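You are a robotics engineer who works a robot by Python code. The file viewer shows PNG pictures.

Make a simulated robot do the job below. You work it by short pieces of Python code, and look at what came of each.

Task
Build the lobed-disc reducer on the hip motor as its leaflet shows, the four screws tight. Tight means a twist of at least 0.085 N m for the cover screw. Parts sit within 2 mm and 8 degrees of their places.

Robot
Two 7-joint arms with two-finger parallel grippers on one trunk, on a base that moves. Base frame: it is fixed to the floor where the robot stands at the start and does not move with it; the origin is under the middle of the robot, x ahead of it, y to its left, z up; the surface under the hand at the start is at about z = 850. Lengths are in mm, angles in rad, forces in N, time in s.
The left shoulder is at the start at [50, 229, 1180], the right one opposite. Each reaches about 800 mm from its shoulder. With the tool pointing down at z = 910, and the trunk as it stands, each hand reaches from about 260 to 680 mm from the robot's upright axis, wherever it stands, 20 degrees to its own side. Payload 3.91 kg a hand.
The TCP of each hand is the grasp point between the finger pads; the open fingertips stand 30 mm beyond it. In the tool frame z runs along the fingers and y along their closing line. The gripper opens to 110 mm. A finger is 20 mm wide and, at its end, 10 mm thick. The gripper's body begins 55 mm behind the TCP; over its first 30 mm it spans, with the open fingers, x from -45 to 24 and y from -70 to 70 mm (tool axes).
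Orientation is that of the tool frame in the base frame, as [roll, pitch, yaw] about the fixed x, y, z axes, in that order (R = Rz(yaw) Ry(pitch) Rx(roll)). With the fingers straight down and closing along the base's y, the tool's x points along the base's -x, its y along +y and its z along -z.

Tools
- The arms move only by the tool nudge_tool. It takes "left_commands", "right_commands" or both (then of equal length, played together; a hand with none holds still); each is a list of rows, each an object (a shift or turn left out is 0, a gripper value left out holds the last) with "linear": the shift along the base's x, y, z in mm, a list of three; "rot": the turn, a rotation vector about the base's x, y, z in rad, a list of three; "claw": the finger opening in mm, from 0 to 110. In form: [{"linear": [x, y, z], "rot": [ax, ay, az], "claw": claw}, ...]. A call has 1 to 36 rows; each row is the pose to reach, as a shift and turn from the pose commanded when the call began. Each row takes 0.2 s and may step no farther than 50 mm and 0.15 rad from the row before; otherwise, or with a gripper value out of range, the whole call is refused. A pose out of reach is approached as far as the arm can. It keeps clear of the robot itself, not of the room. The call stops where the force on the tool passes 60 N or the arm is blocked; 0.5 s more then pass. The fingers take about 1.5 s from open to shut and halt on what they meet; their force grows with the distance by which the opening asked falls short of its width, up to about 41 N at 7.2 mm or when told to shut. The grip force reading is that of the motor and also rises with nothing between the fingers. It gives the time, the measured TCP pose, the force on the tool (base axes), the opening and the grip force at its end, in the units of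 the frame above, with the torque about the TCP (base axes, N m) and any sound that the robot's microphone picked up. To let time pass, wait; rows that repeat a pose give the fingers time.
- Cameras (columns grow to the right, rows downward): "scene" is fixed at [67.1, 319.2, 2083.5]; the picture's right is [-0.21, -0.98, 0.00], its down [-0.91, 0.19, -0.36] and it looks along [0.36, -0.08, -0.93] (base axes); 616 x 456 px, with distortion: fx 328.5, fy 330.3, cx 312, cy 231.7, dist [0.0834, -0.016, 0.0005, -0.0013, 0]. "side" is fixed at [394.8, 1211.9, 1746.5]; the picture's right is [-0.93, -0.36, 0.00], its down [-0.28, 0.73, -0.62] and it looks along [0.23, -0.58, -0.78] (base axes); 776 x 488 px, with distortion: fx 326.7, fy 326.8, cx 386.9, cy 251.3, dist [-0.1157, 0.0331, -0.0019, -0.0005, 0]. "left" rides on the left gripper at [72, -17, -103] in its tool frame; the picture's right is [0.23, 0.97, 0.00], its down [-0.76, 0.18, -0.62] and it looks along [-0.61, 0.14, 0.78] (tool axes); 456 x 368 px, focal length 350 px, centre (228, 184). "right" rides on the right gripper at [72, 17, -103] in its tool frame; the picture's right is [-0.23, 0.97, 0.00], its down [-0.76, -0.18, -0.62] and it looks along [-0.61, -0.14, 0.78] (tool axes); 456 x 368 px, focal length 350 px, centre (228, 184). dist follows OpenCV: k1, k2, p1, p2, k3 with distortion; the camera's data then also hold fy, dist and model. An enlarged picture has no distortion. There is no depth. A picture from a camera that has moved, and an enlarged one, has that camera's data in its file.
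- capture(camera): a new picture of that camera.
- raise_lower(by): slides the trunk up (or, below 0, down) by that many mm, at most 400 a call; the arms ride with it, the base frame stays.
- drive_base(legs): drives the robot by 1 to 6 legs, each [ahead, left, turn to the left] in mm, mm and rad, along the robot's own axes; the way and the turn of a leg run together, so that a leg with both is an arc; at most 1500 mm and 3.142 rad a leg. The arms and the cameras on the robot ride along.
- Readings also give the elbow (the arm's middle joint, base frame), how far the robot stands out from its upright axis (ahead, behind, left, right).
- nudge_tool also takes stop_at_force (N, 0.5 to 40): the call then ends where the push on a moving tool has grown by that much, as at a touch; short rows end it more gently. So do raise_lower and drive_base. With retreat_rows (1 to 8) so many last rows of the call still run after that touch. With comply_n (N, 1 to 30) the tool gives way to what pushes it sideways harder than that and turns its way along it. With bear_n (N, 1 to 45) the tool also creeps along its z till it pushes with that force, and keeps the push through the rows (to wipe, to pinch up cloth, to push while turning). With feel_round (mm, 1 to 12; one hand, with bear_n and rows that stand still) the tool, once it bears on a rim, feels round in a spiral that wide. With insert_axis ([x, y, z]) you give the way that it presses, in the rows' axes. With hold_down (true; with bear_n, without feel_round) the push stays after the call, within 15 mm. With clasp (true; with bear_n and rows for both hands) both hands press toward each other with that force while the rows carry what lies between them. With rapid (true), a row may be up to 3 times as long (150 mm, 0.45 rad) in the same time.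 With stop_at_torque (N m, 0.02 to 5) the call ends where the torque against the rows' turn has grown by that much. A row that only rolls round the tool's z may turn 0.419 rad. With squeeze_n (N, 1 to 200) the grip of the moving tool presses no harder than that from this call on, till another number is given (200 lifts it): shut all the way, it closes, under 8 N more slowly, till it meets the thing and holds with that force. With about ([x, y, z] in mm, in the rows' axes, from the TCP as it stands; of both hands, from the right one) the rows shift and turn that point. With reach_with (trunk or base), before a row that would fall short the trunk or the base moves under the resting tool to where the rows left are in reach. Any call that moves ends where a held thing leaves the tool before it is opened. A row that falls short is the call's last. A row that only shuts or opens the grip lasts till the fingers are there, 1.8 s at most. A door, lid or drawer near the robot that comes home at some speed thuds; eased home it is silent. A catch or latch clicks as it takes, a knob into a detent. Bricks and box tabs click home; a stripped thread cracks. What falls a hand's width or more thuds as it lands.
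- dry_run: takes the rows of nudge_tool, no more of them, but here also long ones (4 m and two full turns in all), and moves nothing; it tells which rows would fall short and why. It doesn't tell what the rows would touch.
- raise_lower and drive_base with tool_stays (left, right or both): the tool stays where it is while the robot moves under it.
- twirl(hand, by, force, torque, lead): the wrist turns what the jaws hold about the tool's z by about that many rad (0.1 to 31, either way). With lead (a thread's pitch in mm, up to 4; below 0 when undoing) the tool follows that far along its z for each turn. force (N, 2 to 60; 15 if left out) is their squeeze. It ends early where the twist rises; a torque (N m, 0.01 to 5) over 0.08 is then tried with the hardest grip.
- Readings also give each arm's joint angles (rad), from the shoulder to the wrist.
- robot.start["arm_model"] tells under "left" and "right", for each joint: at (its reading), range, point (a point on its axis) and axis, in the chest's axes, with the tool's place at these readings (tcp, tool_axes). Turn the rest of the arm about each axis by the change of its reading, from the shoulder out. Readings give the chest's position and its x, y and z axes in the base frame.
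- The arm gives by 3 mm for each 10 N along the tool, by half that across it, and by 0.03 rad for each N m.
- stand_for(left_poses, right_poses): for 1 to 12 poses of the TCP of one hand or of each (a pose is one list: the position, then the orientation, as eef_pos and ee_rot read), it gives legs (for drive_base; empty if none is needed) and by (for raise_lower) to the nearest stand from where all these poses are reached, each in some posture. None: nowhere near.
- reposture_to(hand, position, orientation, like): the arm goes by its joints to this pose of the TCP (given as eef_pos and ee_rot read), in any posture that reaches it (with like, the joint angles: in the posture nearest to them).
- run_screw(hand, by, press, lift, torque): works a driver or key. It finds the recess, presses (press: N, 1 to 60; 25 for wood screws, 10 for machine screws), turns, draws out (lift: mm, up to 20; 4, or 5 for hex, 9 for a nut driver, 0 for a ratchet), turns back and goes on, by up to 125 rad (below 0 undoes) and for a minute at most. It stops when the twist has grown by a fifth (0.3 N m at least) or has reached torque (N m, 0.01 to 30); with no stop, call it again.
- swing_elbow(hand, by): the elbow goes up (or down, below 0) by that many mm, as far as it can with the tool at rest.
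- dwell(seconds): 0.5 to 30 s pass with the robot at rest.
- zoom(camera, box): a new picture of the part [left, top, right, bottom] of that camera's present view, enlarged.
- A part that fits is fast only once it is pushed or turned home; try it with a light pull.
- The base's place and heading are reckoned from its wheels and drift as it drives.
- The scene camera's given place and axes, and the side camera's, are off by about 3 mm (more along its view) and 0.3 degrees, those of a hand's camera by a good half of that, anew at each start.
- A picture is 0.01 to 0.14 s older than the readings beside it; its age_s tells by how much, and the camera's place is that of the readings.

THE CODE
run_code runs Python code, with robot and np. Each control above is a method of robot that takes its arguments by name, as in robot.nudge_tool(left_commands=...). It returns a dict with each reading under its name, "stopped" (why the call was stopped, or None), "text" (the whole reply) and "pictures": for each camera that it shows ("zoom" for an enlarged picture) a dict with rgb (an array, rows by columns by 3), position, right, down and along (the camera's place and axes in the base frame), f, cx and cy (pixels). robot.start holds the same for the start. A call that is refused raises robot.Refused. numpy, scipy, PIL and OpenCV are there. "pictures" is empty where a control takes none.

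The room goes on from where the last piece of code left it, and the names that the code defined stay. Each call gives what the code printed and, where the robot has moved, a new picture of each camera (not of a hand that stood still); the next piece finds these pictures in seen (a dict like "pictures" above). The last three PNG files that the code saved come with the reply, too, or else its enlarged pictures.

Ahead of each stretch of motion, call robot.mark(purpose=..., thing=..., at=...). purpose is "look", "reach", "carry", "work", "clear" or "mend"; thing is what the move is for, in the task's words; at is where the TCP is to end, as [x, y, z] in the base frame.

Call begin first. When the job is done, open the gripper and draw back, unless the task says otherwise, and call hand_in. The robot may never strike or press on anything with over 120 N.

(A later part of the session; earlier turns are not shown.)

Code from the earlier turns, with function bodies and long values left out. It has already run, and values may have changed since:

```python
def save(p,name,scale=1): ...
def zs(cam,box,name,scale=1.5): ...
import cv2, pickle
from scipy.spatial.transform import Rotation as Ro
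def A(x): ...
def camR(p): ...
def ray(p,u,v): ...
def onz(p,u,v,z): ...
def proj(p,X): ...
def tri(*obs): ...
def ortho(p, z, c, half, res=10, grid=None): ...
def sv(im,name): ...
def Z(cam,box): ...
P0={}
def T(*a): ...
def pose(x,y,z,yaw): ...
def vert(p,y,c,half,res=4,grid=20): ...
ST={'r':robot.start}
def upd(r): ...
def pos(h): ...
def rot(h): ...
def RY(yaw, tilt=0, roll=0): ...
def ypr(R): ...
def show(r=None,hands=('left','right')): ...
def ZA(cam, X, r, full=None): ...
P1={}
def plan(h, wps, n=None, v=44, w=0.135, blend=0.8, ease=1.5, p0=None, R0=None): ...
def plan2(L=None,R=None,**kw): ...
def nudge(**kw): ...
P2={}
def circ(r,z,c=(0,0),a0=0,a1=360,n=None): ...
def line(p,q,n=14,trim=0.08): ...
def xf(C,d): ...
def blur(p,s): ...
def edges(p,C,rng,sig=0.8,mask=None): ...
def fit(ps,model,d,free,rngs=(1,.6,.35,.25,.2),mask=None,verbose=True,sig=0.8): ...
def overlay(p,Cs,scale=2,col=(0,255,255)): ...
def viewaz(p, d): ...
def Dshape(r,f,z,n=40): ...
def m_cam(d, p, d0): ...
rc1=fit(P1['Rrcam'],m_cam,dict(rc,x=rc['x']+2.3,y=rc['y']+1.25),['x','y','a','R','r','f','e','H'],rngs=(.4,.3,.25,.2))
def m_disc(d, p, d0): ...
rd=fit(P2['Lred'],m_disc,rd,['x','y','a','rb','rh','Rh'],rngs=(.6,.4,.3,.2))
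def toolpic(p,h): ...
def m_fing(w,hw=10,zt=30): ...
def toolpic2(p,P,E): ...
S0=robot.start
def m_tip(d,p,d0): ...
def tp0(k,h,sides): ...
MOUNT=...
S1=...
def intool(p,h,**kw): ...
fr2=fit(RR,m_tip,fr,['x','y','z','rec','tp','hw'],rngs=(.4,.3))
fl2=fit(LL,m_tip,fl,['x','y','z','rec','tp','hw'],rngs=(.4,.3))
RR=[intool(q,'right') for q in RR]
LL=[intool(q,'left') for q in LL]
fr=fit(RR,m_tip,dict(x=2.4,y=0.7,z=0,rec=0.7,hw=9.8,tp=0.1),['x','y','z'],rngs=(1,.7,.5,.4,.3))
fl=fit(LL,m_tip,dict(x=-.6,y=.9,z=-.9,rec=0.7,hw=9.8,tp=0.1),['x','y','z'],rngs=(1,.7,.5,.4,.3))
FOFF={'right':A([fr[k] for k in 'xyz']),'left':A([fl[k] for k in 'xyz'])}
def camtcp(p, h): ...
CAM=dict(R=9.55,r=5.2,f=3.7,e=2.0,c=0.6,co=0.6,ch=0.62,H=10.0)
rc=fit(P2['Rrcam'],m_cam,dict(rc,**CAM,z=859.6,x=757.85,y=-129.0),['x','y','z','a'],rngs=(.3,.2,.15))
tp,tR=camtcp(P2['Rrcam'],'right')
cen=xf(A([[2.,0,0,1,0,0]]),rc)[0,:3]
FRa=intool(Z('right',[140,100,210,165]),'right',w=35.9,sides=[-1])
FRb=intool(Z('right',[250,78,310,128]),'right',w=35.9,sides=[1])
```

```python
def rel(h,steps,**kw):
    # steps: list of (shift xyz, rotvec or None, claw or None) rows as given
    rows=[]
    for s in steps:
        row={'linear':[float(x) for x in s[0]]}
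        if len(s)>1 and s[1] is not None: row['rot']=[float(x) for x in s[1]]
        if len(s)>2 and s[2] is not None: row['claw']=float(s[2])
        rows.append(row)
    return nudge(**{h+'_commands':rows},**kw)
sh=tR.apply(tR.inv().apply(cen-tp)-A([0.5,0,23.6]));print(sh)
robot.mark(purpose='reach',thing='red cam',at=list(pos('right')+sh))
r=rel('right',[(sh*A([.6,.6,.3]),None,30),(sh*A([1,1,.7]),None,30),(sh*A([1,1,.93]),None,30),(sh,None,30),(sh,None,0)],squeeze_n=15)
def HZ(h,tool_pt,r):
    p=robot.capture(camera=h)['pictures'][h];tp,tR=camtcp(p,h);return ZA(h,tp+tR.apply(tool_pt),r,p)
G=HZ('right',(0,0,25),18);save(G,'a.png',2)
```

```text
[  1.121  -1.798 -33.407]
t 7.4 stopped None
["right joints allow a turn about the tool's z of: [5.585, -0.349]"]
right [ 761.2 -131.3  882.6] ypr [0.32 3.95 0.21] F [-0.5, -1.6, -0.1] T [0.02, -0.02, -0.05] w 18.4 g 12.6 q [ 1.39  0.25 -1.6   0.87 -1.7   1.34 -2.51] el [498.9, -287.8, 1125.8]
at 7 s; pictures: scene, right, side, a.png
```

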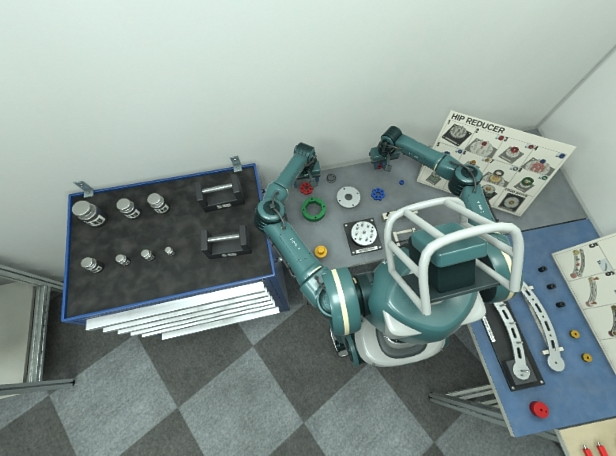

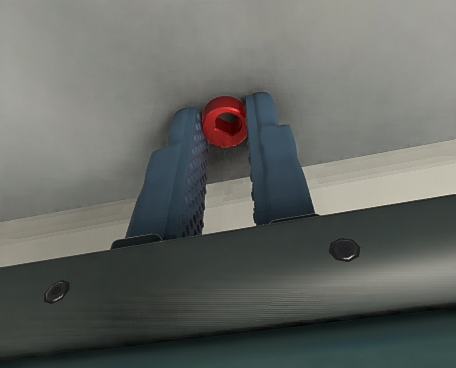

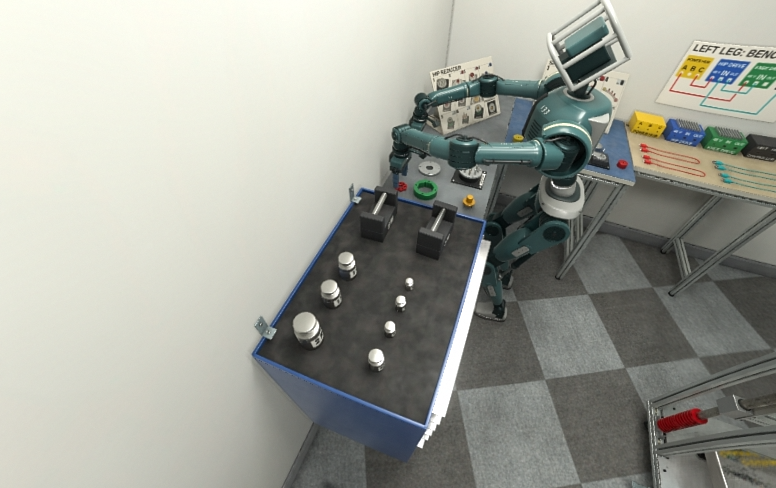

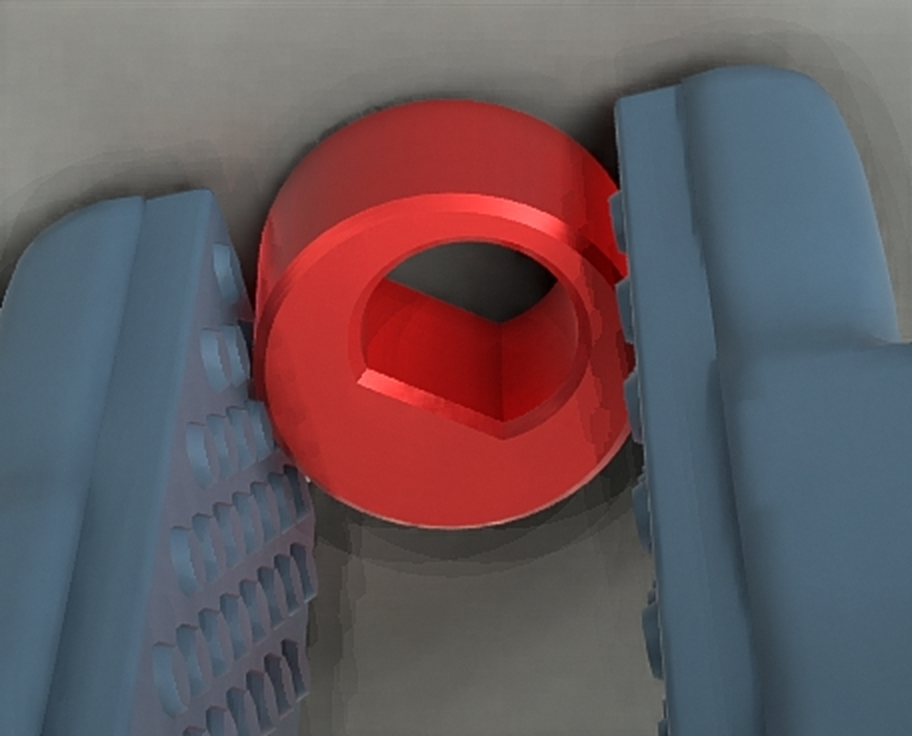

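```python
def nofinger(h):
    def m(p,C,uv):
        tp,tR=camtcp(p,h);w=p.get('w',ST[h+'_gripper_width'])
        o=tR.inv().apply(A(p['position'])-tp);X=tR.inv().apply(C[:,:3]-tp);dd=X-o
        ok=np.ones(len(X),bool)
        boxes=[]
        for s in(-1,1):
            for (y1,z0,z1,hw) in((11.5,8,31,11.3),(18,-60,11,13)):
                ys=sorted([s*(w/2-0.6),s*(w/2+y1)]);boxes.append((A([-hw,ys[0],z0]),A([hw,ys[1],z1])))
        boxes.append((A([-45,-72,-90]),A([26,72,-53])))
        for lo,hi in boxes:
            t0=(lo-o)/dd;t1=(hi-o)/dd;tn=np.minimum(t0,t1).max(1);tf=np.maximum(t0,t1).min(1)
            ok&=~((tn<tf)&(tn<1.02)&(tf>0))
        return ok
    return m
def grab(p,h,d):  # object pose in the tool frame
    tp,tR=camtcp(p,h);R=Ro.from_euler('xy',[d.get('tx',0),d.get('ty',0)],degrees=True)*Ro.from_euler('z',d['a'],degrees=True)
    return tR.inv().apply(A([d['x'],d['y'],d['z']])-tp),tR.inv()*R
def ungrab(p,h,g,d):
    tp,tR=camtcp(p,h);X=tp+tR.apply(g[0]);e=(tR*g[1]).as_euler('zxy',degrees=True)
    return dict(d,x=X[0],y=X[1],z=X[2],a=e[0],tx=e[1],ty=e[2])
def coarse(p,model,d,keys,span,step,mask=None,sig=1.5):
    import itertools
    im=blur(p,sig);gx=cv2.Sobel(im,cv2.CV_32F,1,0)/8;gy=cv2.Sobel(im,cv2.CV_32F,0,1)/8
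    C0=model(d,p,d);C=xf(C0,d);uv=proj(p,C[:,:3]);H,W=im.shape[:2]
    ok=mask(p,C,uv) if mask else np.ones(len(C),bool);C0=C0[ok]
    t=proj(p,C[ok,:3]+.01*C[ok,3:])-uv[ok];t/=np.linalg.norm(t,axis=1)[:,None];best=(-1,None)
    for off in itertools.product(*[np.arange(-s,s+1e-6,st) for s,st in zip(span,step)]):
        dd=dict(d)
        for k,o in zip(keys,off): dd[k]=d.get(k,0)+o
        uv=proj(p,xf(C0,dd)[:,:3]);u=uv[:,0].astype(int).clip(0,W-1);v=uv[:,1].astype(int).clip(0,H-1)
        sc=np.sqrt(np.linalg.norm(gx[v,u]*t[:,1:2]-gy[v,u]*t[:,0:1],axis=1)).sum()
        if sc>best[0]: best=(sc,dd)
    return best[1]
NR=nofinger('right');NL=nofinger('left')
h1=coarse(G,m_cam,rc,['x','y'],(2,2),(.15,.15),NR)
h1=fit(G,m_cam,h1,['x','y','z','a'],rngs=(.4,.3,.2,.15),mask=NR)
h1=fit(G,m_cam,dict(h1,tx=0,ty=0),['x','y','z','a','tx','ty'],rngs=(.2,.15,.12),mask=NR)
g_rc=grab(G,'right',h1);print(g_rc[0],camtcp(G,'right')[0],ypr(camtcp(G,'right')[1]))
def m_motor(d,p,d0,parts='tbhp'):  # origin: axis at the motor face
    az=viewaz(p,d0);o=[];cam=A(p['position'])
    for k in range(8):
        a=k*np.pi/4;c=(d['Rp']*np.cos(a),d['Rp']*np.sin(a))
        c0=xf(A([[d0['Rp']*np.cos(a),d0['Rp']*np.sin(a),0,1,0,0]]),d0)[0];azk=np.degrees(np.arctan2(cam[1]-c0[1],cam[0]-c0[0]))-d0['a']
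        if 't' in parts: o.append(circ(d['rp'],d['Hp']-d['cp'],c,azk+100,azk+260,10))
        if 'b' in parts: o.append(circ(d['rp'],0,c,azk-70,azk+70,10))
        for s in(-90,90):
            b=np.radians(azk+s);q=(c[0]+d['rp']*np.cos(b),c[1]+d['rp']*np.sin(b))
            if 'p' in parts: o.append(line(q+(d.get('z0',0),),q+(d['Hp']-1,),8))
    if 'h' in parts:
        for k in range(4):
            a=np.radians(22.5+90*k);o.append(circ(d['rs'],0,(d['Rs']*np.cos(a),d['Rs']*np.sin(a)),n=16))
        o.append(circ(d['Ro'],-.5,(0,0),az+100,az+260,50))
    return np.vstack(o)
mo=dict(x=473.2,y=23.2,z=885,a=0,Rp=31.4,rp=3.5,Hp=25,cp=.8,Rs=41.8,rs=3.4,Ro=49.5)
mo=fit(P0['Lmot'],m_motor,mo,['x','y','a','Rp','rp','Hp','Rs','rs','Ro'],rngs=(1,.7,.5,.4,.3))
sv(np.hstack([overlay(G,xf(m_cam(h1,G,h1),h1)),overlay(P0['Lmot'],xf(m_motor(mo,P0['Lmot'],mo),mo))]),'a.png')
```

```text
{'x': 756.68, 'y': -129.48, 'z': 861.94, 'a': -38.74} n 206/270 med 0.012
{'x': 756.67, 'y': -129.48, 'z': 861.96, 'a': -38.7, 'tx': 0.09, 'ty': 0.04} n 206/270 med 0.011
[ 2.271  1.082 23.092] [ 757.308 -130.659  885.154] [0.125 4.048 0.245]
{'x': 473.38, 'y': 23.85, 'a': -0.24, 'Rp': 31.37, 'rp': 3.97, 'Hp': 25.56, 'Rs': 41.99, 'rs': 3.47, 'Ro': 49.55} n 393/402 med 0.048
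at 7 s; pictures: a.png
```

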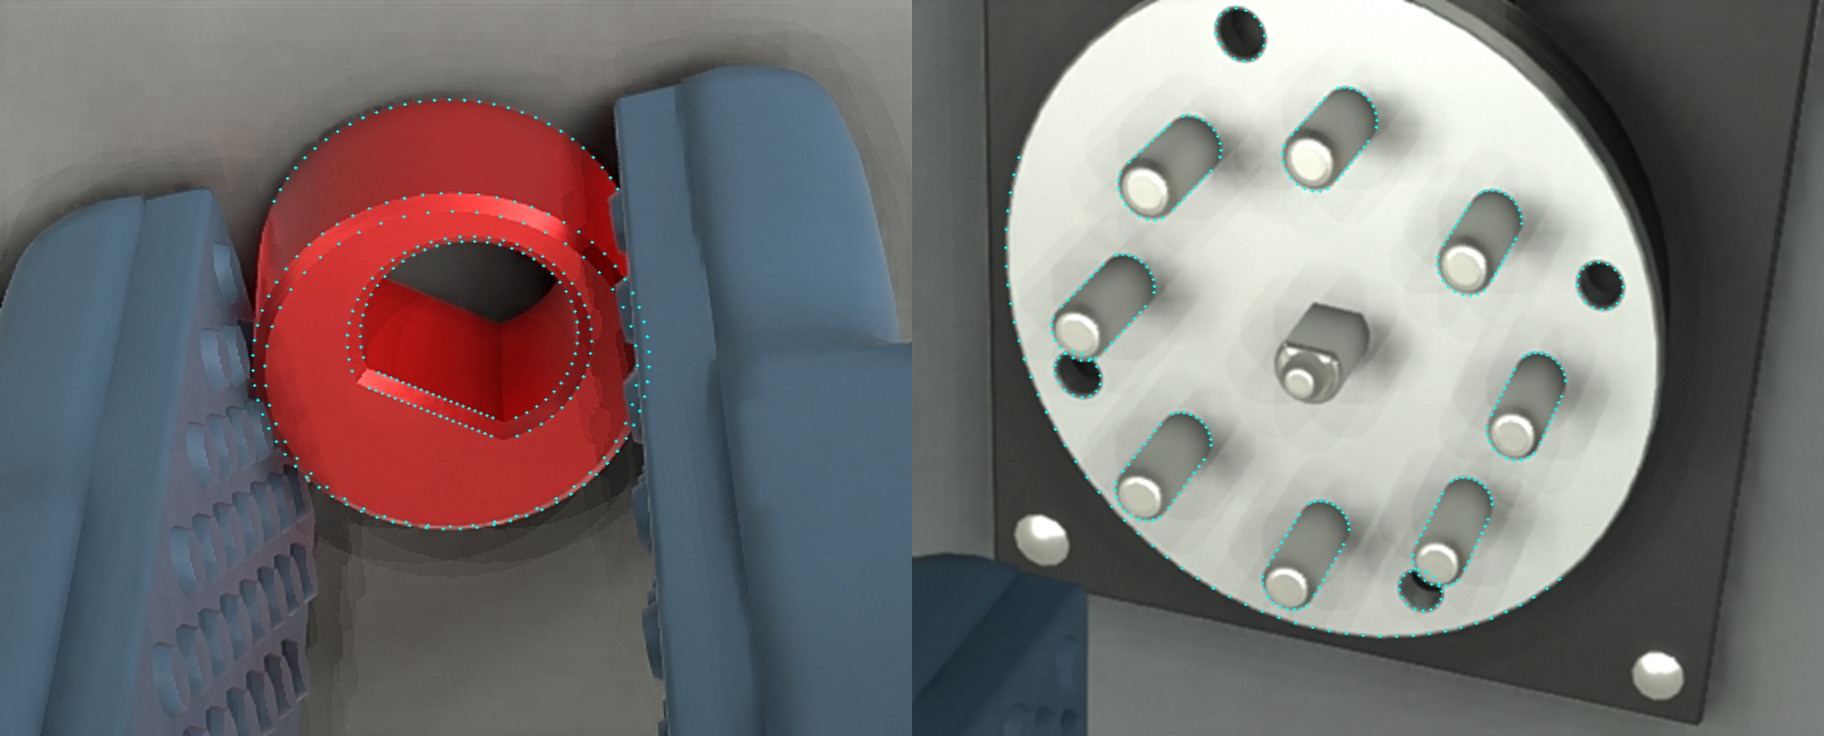

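```python
def tcp_for(g,X,a):
    R=Ro.from_euler('z',a,degrees=True)*g[1].inv(); return A(X)-R.apply(g[0]),R
pT,RT=tcp_for(g_rc,(474.5,23.5,927),179.8);print(pT,ypr(RT))
wp=[((752,-128,910),RY(0,4)),((700,-100,955),RY(-15,4)),((490,15,980),RY(-130,4)),(pT,RT)]
c=plan2(R=wp);print(len(c['right_commands']),robot.dry_run(**c)['text'])
robot.mark(purpose='carry',thing='red cam',at=list(pT))
r=nudge(**c)
G=HZ('right',(0,0,25),18);F=robot.capture(camera='right')['pictures']['right'];M=ZA('right',(473,24,895),58,F)
save(G,'a.png',2);save(M,'b.png',2.5)
```

```text
[473.301  24.007 950.192] [-141.366    4.086    0.155]
21 every row is in reach
t 12.0 stopped None
["right joints allow a turn about the tool's z of: [1.92, -4.014]"]
right [472.1  24.3 950.8] ypr [-141.61    4.41   -0.21] F [0.7, 0.4, -0.6] T [0.03, -0.02, -0.01] w 18.4 g 12.3 q [ 1.39  0.18 -1.54  1.88 -1.67  1.66  1.03] el [503.5, -261.9, 1127.0]
at 12 s; pictures: scene, right, side, a.png, b.png
```

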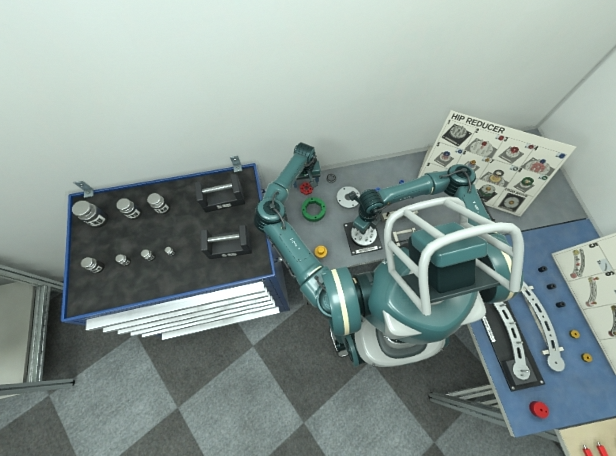

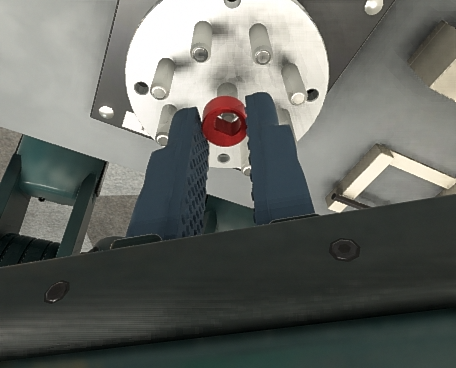

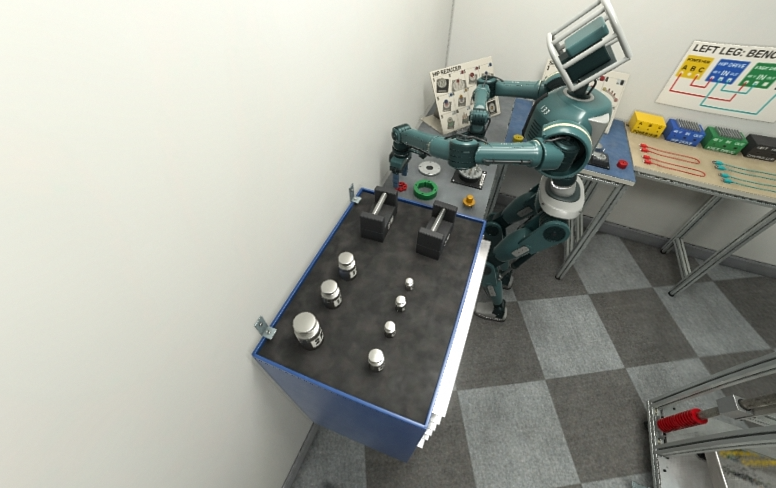

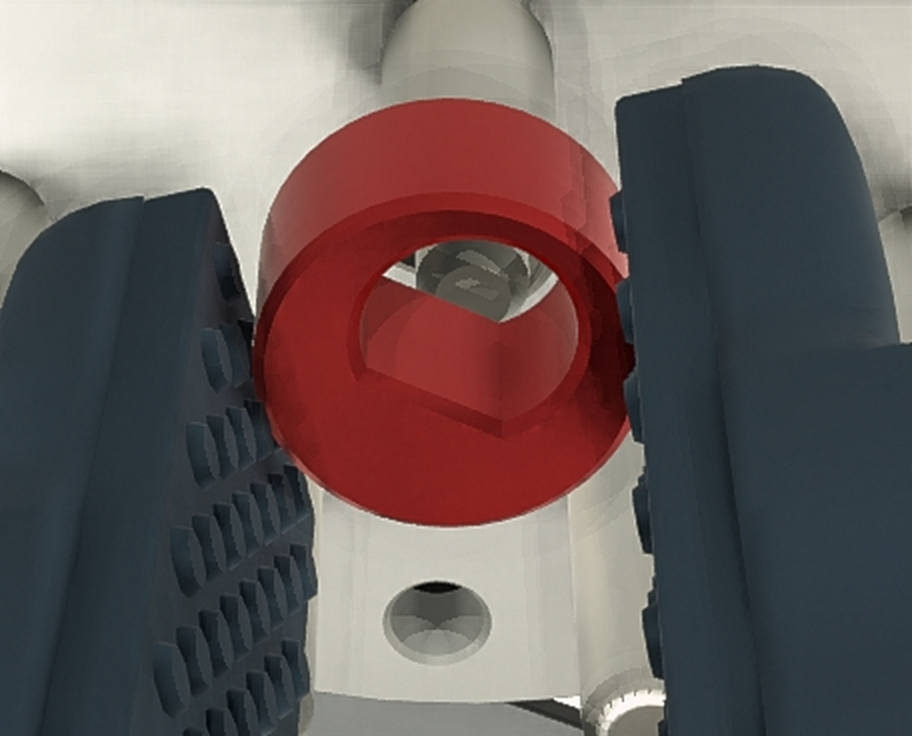

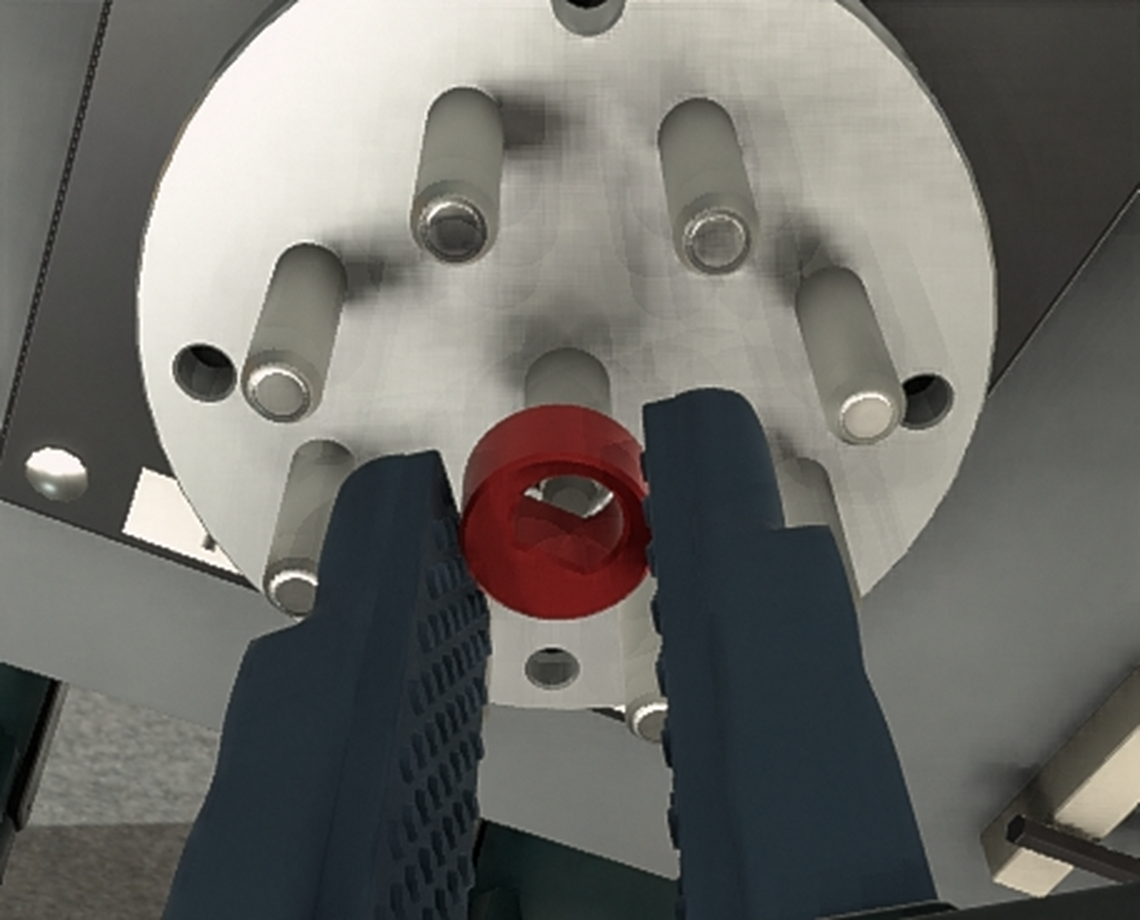

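```python
h2=fit(G,m_cam,ungrab(G,'right',g_rc,h1),['x','y','z','a'],rngs=(.3,.2,.15),mask=NR)
print('in hand',grab(G,'right',h2)[0],g_rc[0],{k:round(h2[k],2) for k in('tx','ty')})
m2=coarse(M,m_motor,mo,['x','y','z'],(5,5,4),(.5,.5,1),NR)
m2=fit(M,m_motor,m2,['x','y','z','a'],rngs=(1,.7,.5,.4),mask=NR)
m2=fit(M,m_motor,dict(m2,tx=0,ty=0,Rs=42),['x','y','z','a','tx','ty','Rp','rp','Hp','rs','Ro'],rngs=(.4,.3,.25,.2),mask=NR)
sv(overlay(M,[xf(m_motor(m2,M,m2),m2),xf(circ(5,0),m2)],3),'a.png')
def Rof(d): return Ro.from_euler('xy',[d.get('tx',0),d.get('ty',0)],degrees=True)*Ro.from_euler('z',d['a'],degrees=True)
def Xof(d): return A([d['x'],d['y'],d['z']])
def relpose(o,m,zoff=0):
    X=Rof(m).inv().apply(Xof(o)+Rof(o).apply([0,0,zoff])-Xof(m)); e=(Rof(m).inv()*Rof(o)).as_euler('zxy',degrees=True); return X,e
print('cam bottom in motor frame',relpose(h2,m2,-10))
```

```text
{'x': 477.74, 'y': 27.01, 'z': 928.18, 'a': 179.66} n 193/270 med 0.017
in hand [ 2.33   1.077 23.11 ] [ 2.271  1.082 23.092] {'tx': np.float64(0.13), 'ty': np.float64(0.37)}
{'x': 472.08, 'y': 23.89, 'z': 888.79, 'a': -0.04} n 219/402 med 0.058
{'x': 472.02, 'y': 23.84, 'z': 888.8, 'a': -0.03, 'tx': 0.01, 'ty': -0.08, 'Rp': 31.4, 'rp': 4.02, 'Hp': 25.35, 'rs': 3.62, 'Ro': 49.43} n 216/402 med 0.032
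cam bottom in motor frame (array([ 5.701,  3.192, 29.375]), array([179.687,   0.118,   0.452]))
at 12 s; pictures: a.png
```

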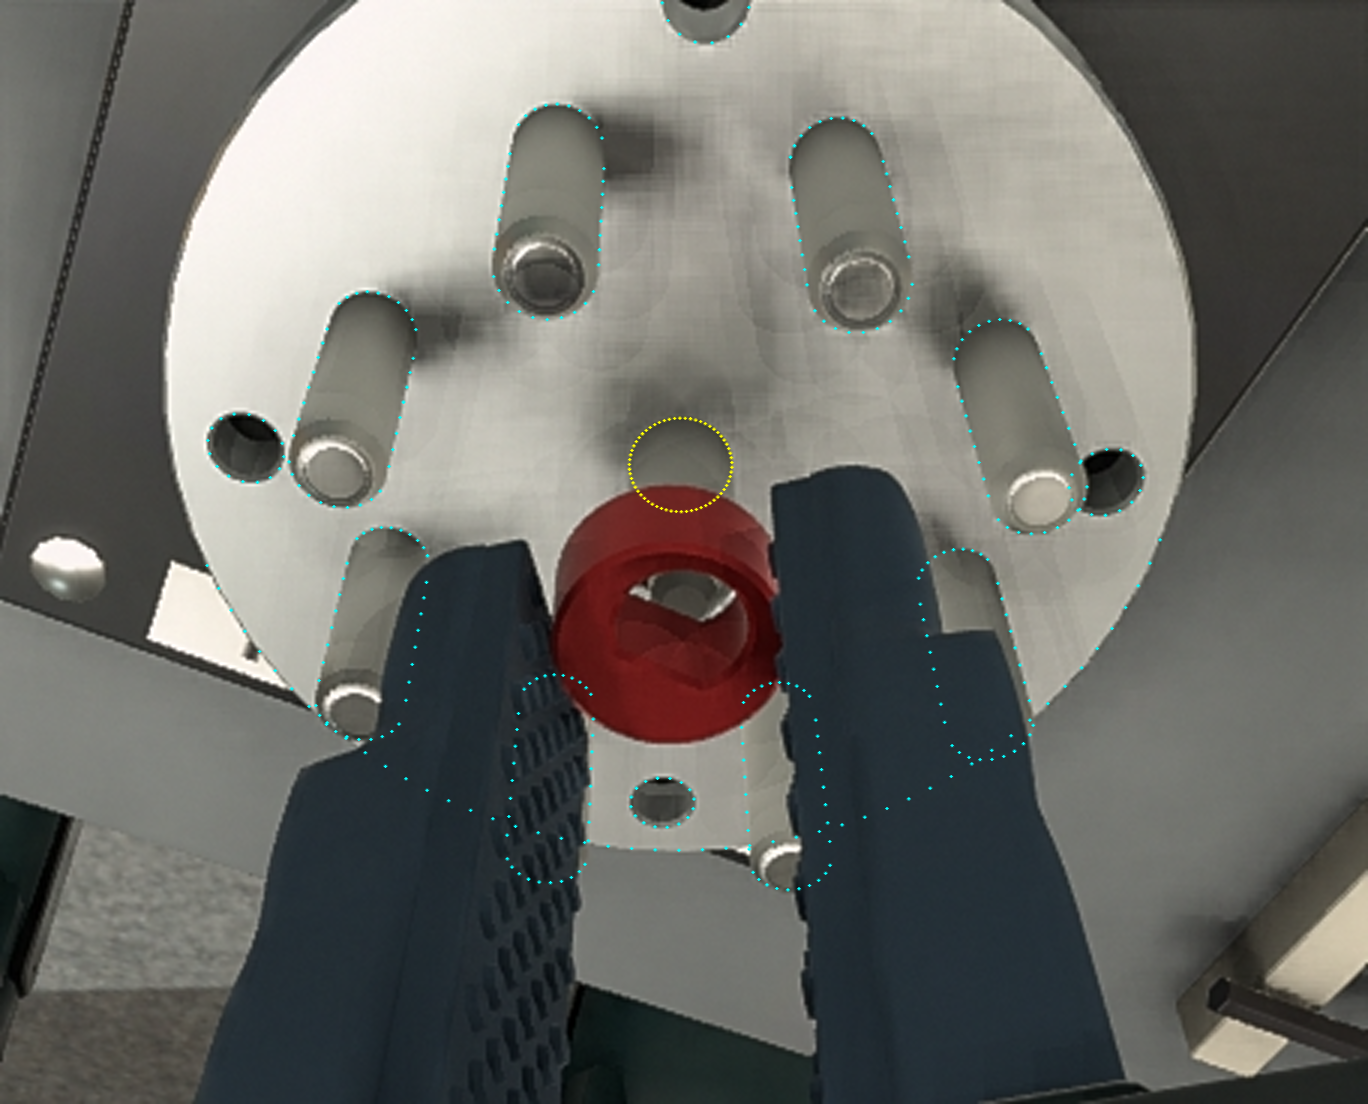

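```python
MOT=dict(Rp=31.4,rp=4.0,Hp=25.4,cp=.8,Rs=42,rs=3.6,Ro=49.45)
def corr(h,o,m,Xt,at,zoff=0):
    # TCP shift and turn that bring the object's point (0,0,zoff) to Xt, angle at (motor frame), upright
    Rn=Rof(m)*Ro.from_euler('z',at,degrees=True);dR=Rn*Rof(o).inv()
    Xo=Xof(o)+Rof(o).apply([0,0,zoff]);Xn=Xof(m)+Rof(m).apply(Xt)
    return Xn,Xo,dR
def corr_tcp(p,h,o,m,Xt,at,zoff=0,level=True):
    Xn,Xo,dR=corr(h,o,m,Xt,at,zoff);tp,tR=camtcp(p,h)
    if not level: dR=Ro.from_rotvec([0,0,dR.as_rotvec()[2]])
    return Xn+dR.apply(tp-Xo)-tp,dR.as_rotvec()
sh,rv=corr_tcp(G,'right',h2,m2,(0,0,22.5),180,-10);print(sh,np.degrees(rv))
robot.mark(purpose='carry',thing='red cam',at=list(pos('right')+sh))
r=rel('right',[(sh*A([.6,.6,.1]),rv*.6),(sh*A([1,1,.4]),rv),(sh,rv)])
def shift_est(d,p_old,p_new,h,sh,rv):
    # expected pose of a fixed thing in the new picture's own (noisy) frame
    tp,tR=camtcp(p_old,h);tn,tRn=camtcp(p_new,h);Rt=Ro.from_rotvec(rv)*tR
    g=(Rt.inv().apply(Xof(d)-(tp+sh)),Rt.inv()*Rof(d));return ungrab(p_new,h,g,d)
Go=G;G=HZ('right',(0,0,25),18);M=HZ('right',(5,0,45),55)
h3=fit(G,m_cam,ungrab(G,'right',g_rc,h1),['x','y','z','a'],rngs=(.3,.2,.15),mask=NR)
m3=fit(M,m_motor,dict(shift_est(m2,Go,M,'right',sh,rv),**MOT),['x','y','z','a','tx','ty'],rngs=(1,.7,.5,.3,.25),mask=NR)
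print(relpose(h3,m3,-10))
sv(np.hstack([overlay(G,xf(m_cam(h3,G,h3),h3)),overlay(M,xf(m_motor(m3,M,m3),m3))]),'a.png')
```

```text
[-5.957 -3.126 -6.894] [-0.118 -0.453  0.313]
t 13.1 stopped None
["right joints allow a turn about the tool's z of: [1.92, -4.014]"]
right [466.7  22.  943.4] ypr [-141.5     3.9     0.09] F [0.1, -0.8, -0.1] T [0.02, -0.03, 0.03] w 18.4 g 12.3 q [ 1.38  0.19 -1.55  1.91 -1.7   1.66  1.04] el [499.2, -267.7, 1121.9]
{'x': 471.56, 'y': 22.99, 'z': 921.98, 'a': 179.51} n 195/270 med 0.015
{'x': 470.87, 'y': 22.73, 'z': 889.58, 'a': -0.07, 'tx': 0.05, 'ty': 0.05} n 223/402 med 0.035
(array([ 0.662,  0.299, 22.402]), array([179.578,   0.064,  -0.03 ]))
at 13 s; pictures: scene, right, side, a.png
```

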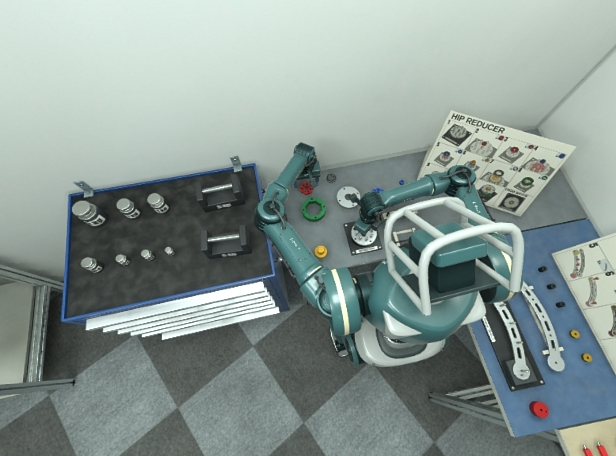

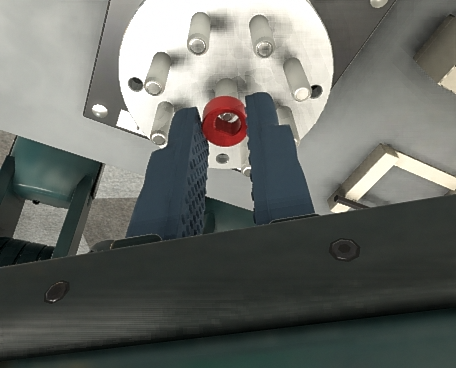

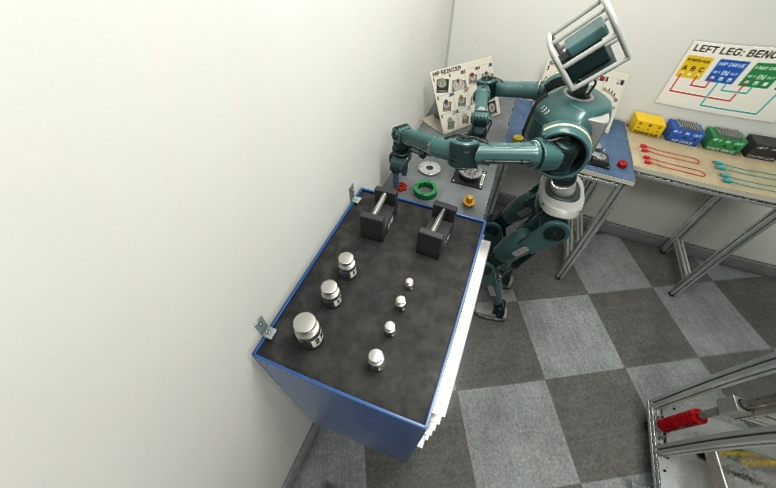

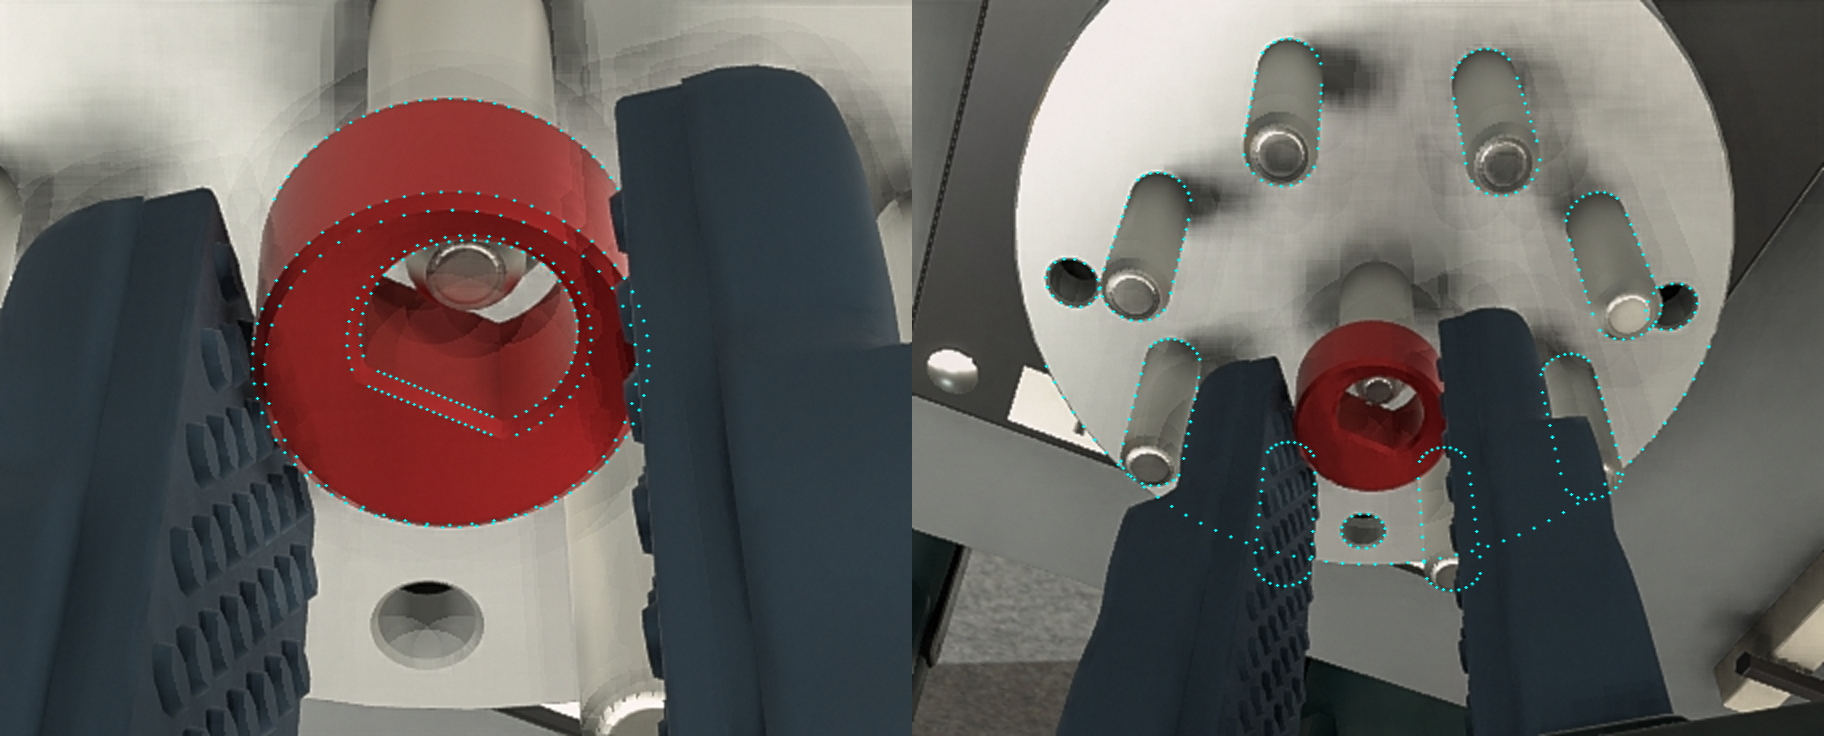

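```python
def onx(p,u,v,x,h):
    o,d=ray(p,u,v);o=o-FOFF[h];return o+d*(x-o[0])/d[0]
q=RR[0]
for nm,(u,v) in dict(tipouter=(1135,230),stepbase=(1188,400),stepout=(1277,402),up=(1340,600),padtip=(957,217),Lstepbase=(162,598),Lstepout=(60,645),Ltip=(218,405)).items():
    print(nm,onx(q,u/3,v/3,10,'right'),onx(q,u/3,v/3,8.5,'right'))
tp,tR=camtcp(G,'right')
for k in range(8):
    X=Xof(m3)+A([31.4*np.cos(k*np.pi/4),31.4*np.sin(k*np.pi/4),25.4]);print(k*45,tR.inv().apply(X-(tp+A([-.66,-.3,-22.4]))))
```

```text
tipouter [10.    28.406 22.628] [ 8.5   28.706 25.775]
stepbase [10.    28.064  2.354] [ 8.5   28.355  4.982]
stepout [10.    32.123  0.418] [ 8.5   32.518  2.997]
up [ 10.     31.377 -17.252] [  8.5    31.753 -15.124]
padtip [10.    18.706 29.451] [ 8.5   18.759 32.771]
Lstepbase [ 10.    -27.028   3.362] [  8.5   -28.144   6.016]
Lstepout [ 10.    -32.275   0.59 ] [  8.5   -33.525   3.173]
Ltip [ 10.    -27.728  25.466] [  8.5   -28.862  28.685]
0 [25.743 20.562  6.128]
45 [32.331 -2.545  5.644]
90 [ 20.691 -23.555   6.444]
135 [ -2.359 -30.162   8.061]
180 [-23.316 -18.494   9.547]
225 [-29.905   4.613  10.032]
270 [-18.265  25.623   9.231]
315 [ 4.785 32.229  7.614]
at 13 s; pictures: none, as the robot has not moved
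```

```python
sh,rv=corr_tcp(G,'right',h3,m3,(0,0,0),180,-10,level=False);print(sh,np.degrees(rv))
robot.mark(purpose='carry',thing='red cam',at=list(pos('right')+sh))
st=[((sh[0],sh[1],z),rv) for z in(-0.8,-2.5,-4.5,-8,-12,-16,-19.5,-21.5,-23,-24)]
r=rel('right',st,stop_at_force=7)
Go=G;G=HZ('right',(0,0,25),18);M=HZ('right',(0,0,30),55)
h4=fit(G,m_cam,ungrab(G,'right',g_rc,h1),['x','y','z','a'],rngs=(.6,.3,.2,.15),mask=NR)
def refit_motor(M,m,model=m_motor,mask=None,span=(3,3,3)):
    m=coarse(M,model,m,['x','y','z'],span,(.5,.5,.75),mask)
    m=fit(M,model,m,['x','y','z','a'],rngs=(.8,.5,.4),mask=mask,verbose=False)
    return fit(M,model,m,['x','y','z','a','tx','ty'],rngs=(.4,.3,.25),mask=mask)
m4=refit_motor(M,dict(m3,tx=0,ty=0),mask=NR)
print(relpose(h4,m4,-10),grab(G,'right',h4)[0])
sv(np.hstack([overlay(G,xf(m_cam(h4,G,h4),h4)),overlay(M,xf(m_motor(m4,M,m4),m4))]),'a.png')
```

```text
[ -0.684  -0.286 -22.402] [0.    0.    0.422]
t 15.2 stopped None
["right joints allow a turn about the tool's z of: [2.094, -4.014]"]
right [466.9  21.6 922.4] ypr [-141.04    3.72    0.15] F [1.6, 1.6, 5.7] T [0.05, 0.0, -0.02] w 18.4 g 12.0 q [ 1.35  0.19 -1.59  1.9  -1.74  1.62  1.02] el [494.4, -269.2, 1112.8]
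{'x': 472.75, 'y': 24.08, 'z': 901.03, 'a': -179.56} n 158/270 med 0.017
{'x': 472.32, 'y': 24.0, 'z': 890.06, 'a': -0.13, 'tx': 0.0, 'ty': -0.13} n 212/402 med 0.041
(array([0.471, 0.115, 0.966]), array([-179.432,    0.184,   -0.089])) [ 2.392  1.071 23.022]
at 15 s; pictures: scene, right, side, a.png
```

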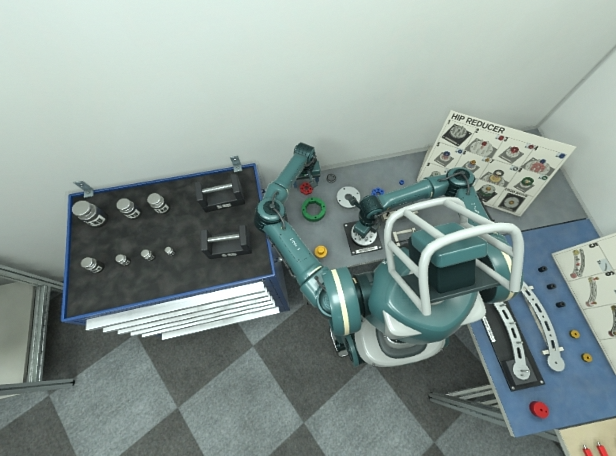

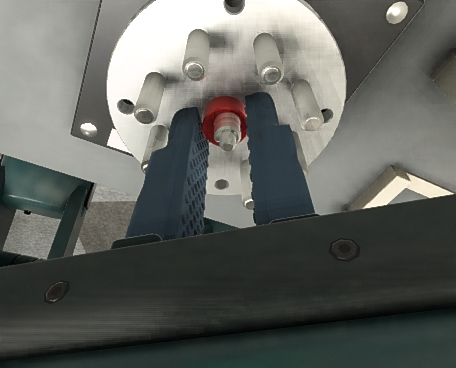

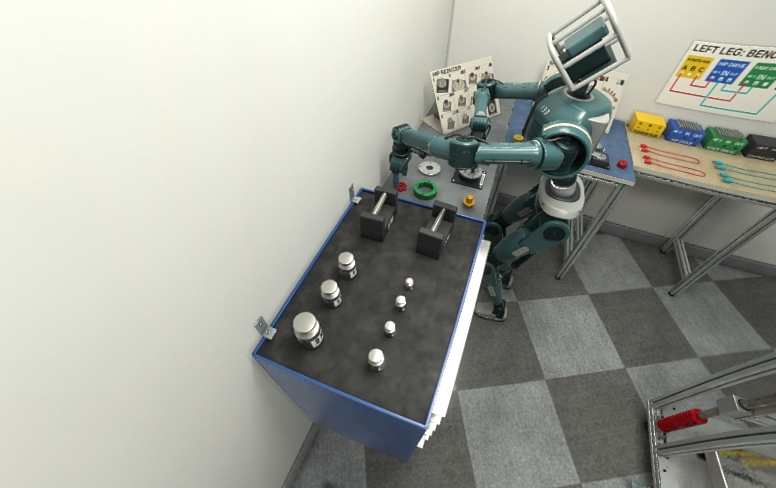

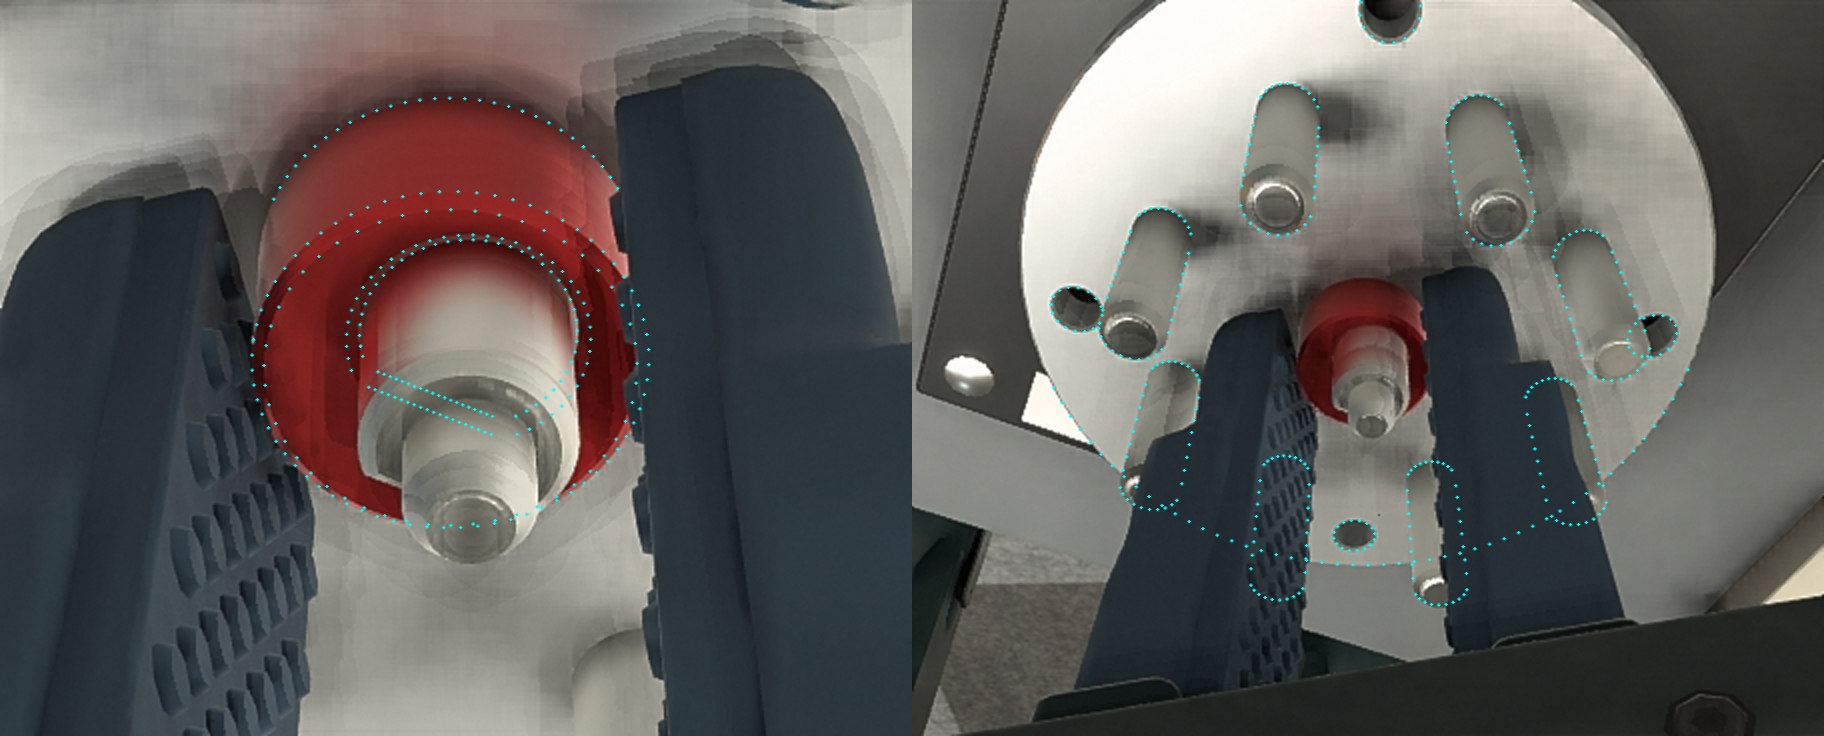

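```python
CAM=dict(R=9.61,r=5.24,f=3.73,e=2.0,c=0.6,co=0.6,ch=0.62,H=10.06)
def cyc(d,z,n=168,off=0):
    t=(np.arange(n)+.5)/n*2*np.pi
    def f(t):
        P=d['Rp']*np.exp(1j*t)-d['e']*np.exp(8j*t);dP=1j*d['Rp']*np.exp(1j*t)-8j*d['e']*np.exp(8j*t)
        return (P+(d['ro']+off)*1j*dP/abs(dP))*np.exp(1j*np.radians(d['ph']))
    P=f(t);Tn=f(t+1e-4)-P;Tn/=abs(Tn)
    return np.stack([P.real,P.imag,z+0*t,Tn.real,Tn.imag,0*t],1)
def m_disc2(d,p,d0):
    az=np.radians(viewaz(p,d0));C0=cyc(d0,0);nrm=np.stack([C0[:,4],-C0[:,3]],1)@A([np.cos(az),np.sin(az)])
    ang=(C0[:,:2]/np.linalg.norm(C0[:,:2],axis=1)[:,None])@A([np.cos(az),np.sin(az)])
    return np.vstack([m_disc(d,p,d0),cyc(d,-d['c']),cyc(d,-d['H']+d['c'])[(nrm>.5)&(ang>.6)]])
GL=ZA('left',(726,198,857),36)
rd2=coarse(GL,m_disc,rd,['x','y'],(3,3),(.3,.3))
rd2=fit(GL,m_disc2,dict(rd2,Rp=31.4,e=2,ro=4.25,ph=0,H=10),['x','y','a','Rh','rb','rh','ro','H','e'],rngs=(.6,.4,.3,.2,.15))
rd3=fit(GL,m_disc2,rd2,['x','y','a','Rh','rb','rh','ro','H','e','Rp','c','tx','ty'][:10],rngs=(.2,.15))
sv(overlay(GL,xf(m_disc2(rd2,GL,rd2),rd2),2.5),'a.png')
bc=dict(rc,**CAM);bc.update(e=-2,x=669.5,y=-203.5,z=858.8,a=-36)
bc=coarse(P1['Rbcam'],m_cam,bc,['x','y'],(2,2),(.2,.2));bc=fit(P1['Rbcam'],m_cam,bc,['x','y','a'],rngs=(.5,.3,.2))
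rc1=fit(P1['Rrcam'],m_cam,dict(rc1,**CAM,z=858.8,x=rc1['x']-.5),['x','y','a'],rngs=(.5,.3,.2))
```

```text
{'x': 726.46, 'y': 198.3, 'a': 189.79, 'Rh': 17.67, 'rb': 9.86, 'rh': 4.47, 'ro': 4.43, 'H': 9.46, 'e': 1.99} n 432/433 med 0.028
{'x': 726.46, 'y': 198.3, 'a': 189.79, 'Rh': 17.67, 'rb': 9.86, 'rh': 4.47, 'ro': 4.26, 'H': 9.46, 'e': 2.0, 'Rp': 31.22} n 432/433 med 0.027
{'x': 668.75, 'y': -203.55, 'a': -35.78} n 270/270 med 0.023
{'x': 760.59, 'y': -127.92, 'a': -38.4} n 239/270 med 0.024
at 15 s; pictures: a.png
```

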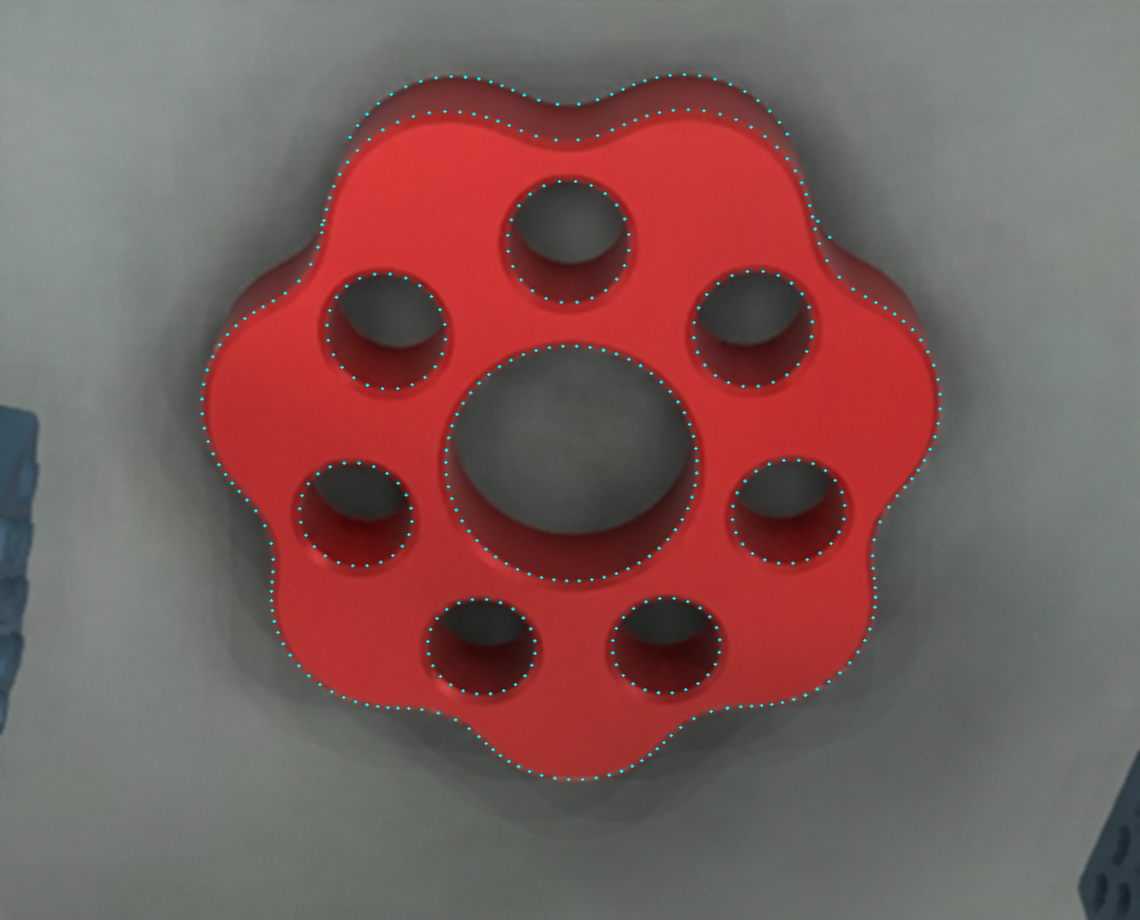

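```python
C=cyc(rd2,0,2800);i=C[:,0].argmax();print('trough side',C[i,:2],'lobe side',C[:,0].min())
DW=(C[:,0].max()-C[:,0].min());DOFF=(C[:,0].max()+C[:,0].min())/2;print(DW,DOFF)
tpL,tRL=camtcp(GL,'left');print(tpL,ypr(tRL))
ta=189.79-2*360/7   # a trough direction
cen=Xof(rd2)+DOFF*A([np.cos(np.radians(ta)),np.sin(np.radians(ta)),0])
Rg=RY(ta-90);pg=cen+A([0,0,30-4.6]);shL=pg-tpL;rvL=(Rg*tRL.inv()).as_rotvec();print(ta,shL,np.degrees(rvL))
# right hand: blue cam (outer centre), in TCP terms by the same offset as the red cam had
bcen=xf(A([[-2.,0,0,1,0,0]]),bc)[0,:3];rcen=xf(A([[2.,0,0,1,0,0]]),rc1)[0,:3];print(bcen,rcen)
pB=A([761.5+1.2,-131,882.3])+(bcen-rcen);print(pB)
```

```text
trough side [27.044  8.4  ] lobe side -28.961172343034413
56.00512579848574 -0.9586094437915413
[727.286 200.708 915.792] [-3.763  0.263 -0.155]
86.93285714285713 [ -0.873  -3.363 -32.892] [0.17  0.253 0.696]
[ 667.127 -202.383  858.8  ] [ 762.157 -129.162  858.8  ]
[ 667.669 -204.221  882.3  ]
at 15 s; pictures: none, as the robot has not moved
```

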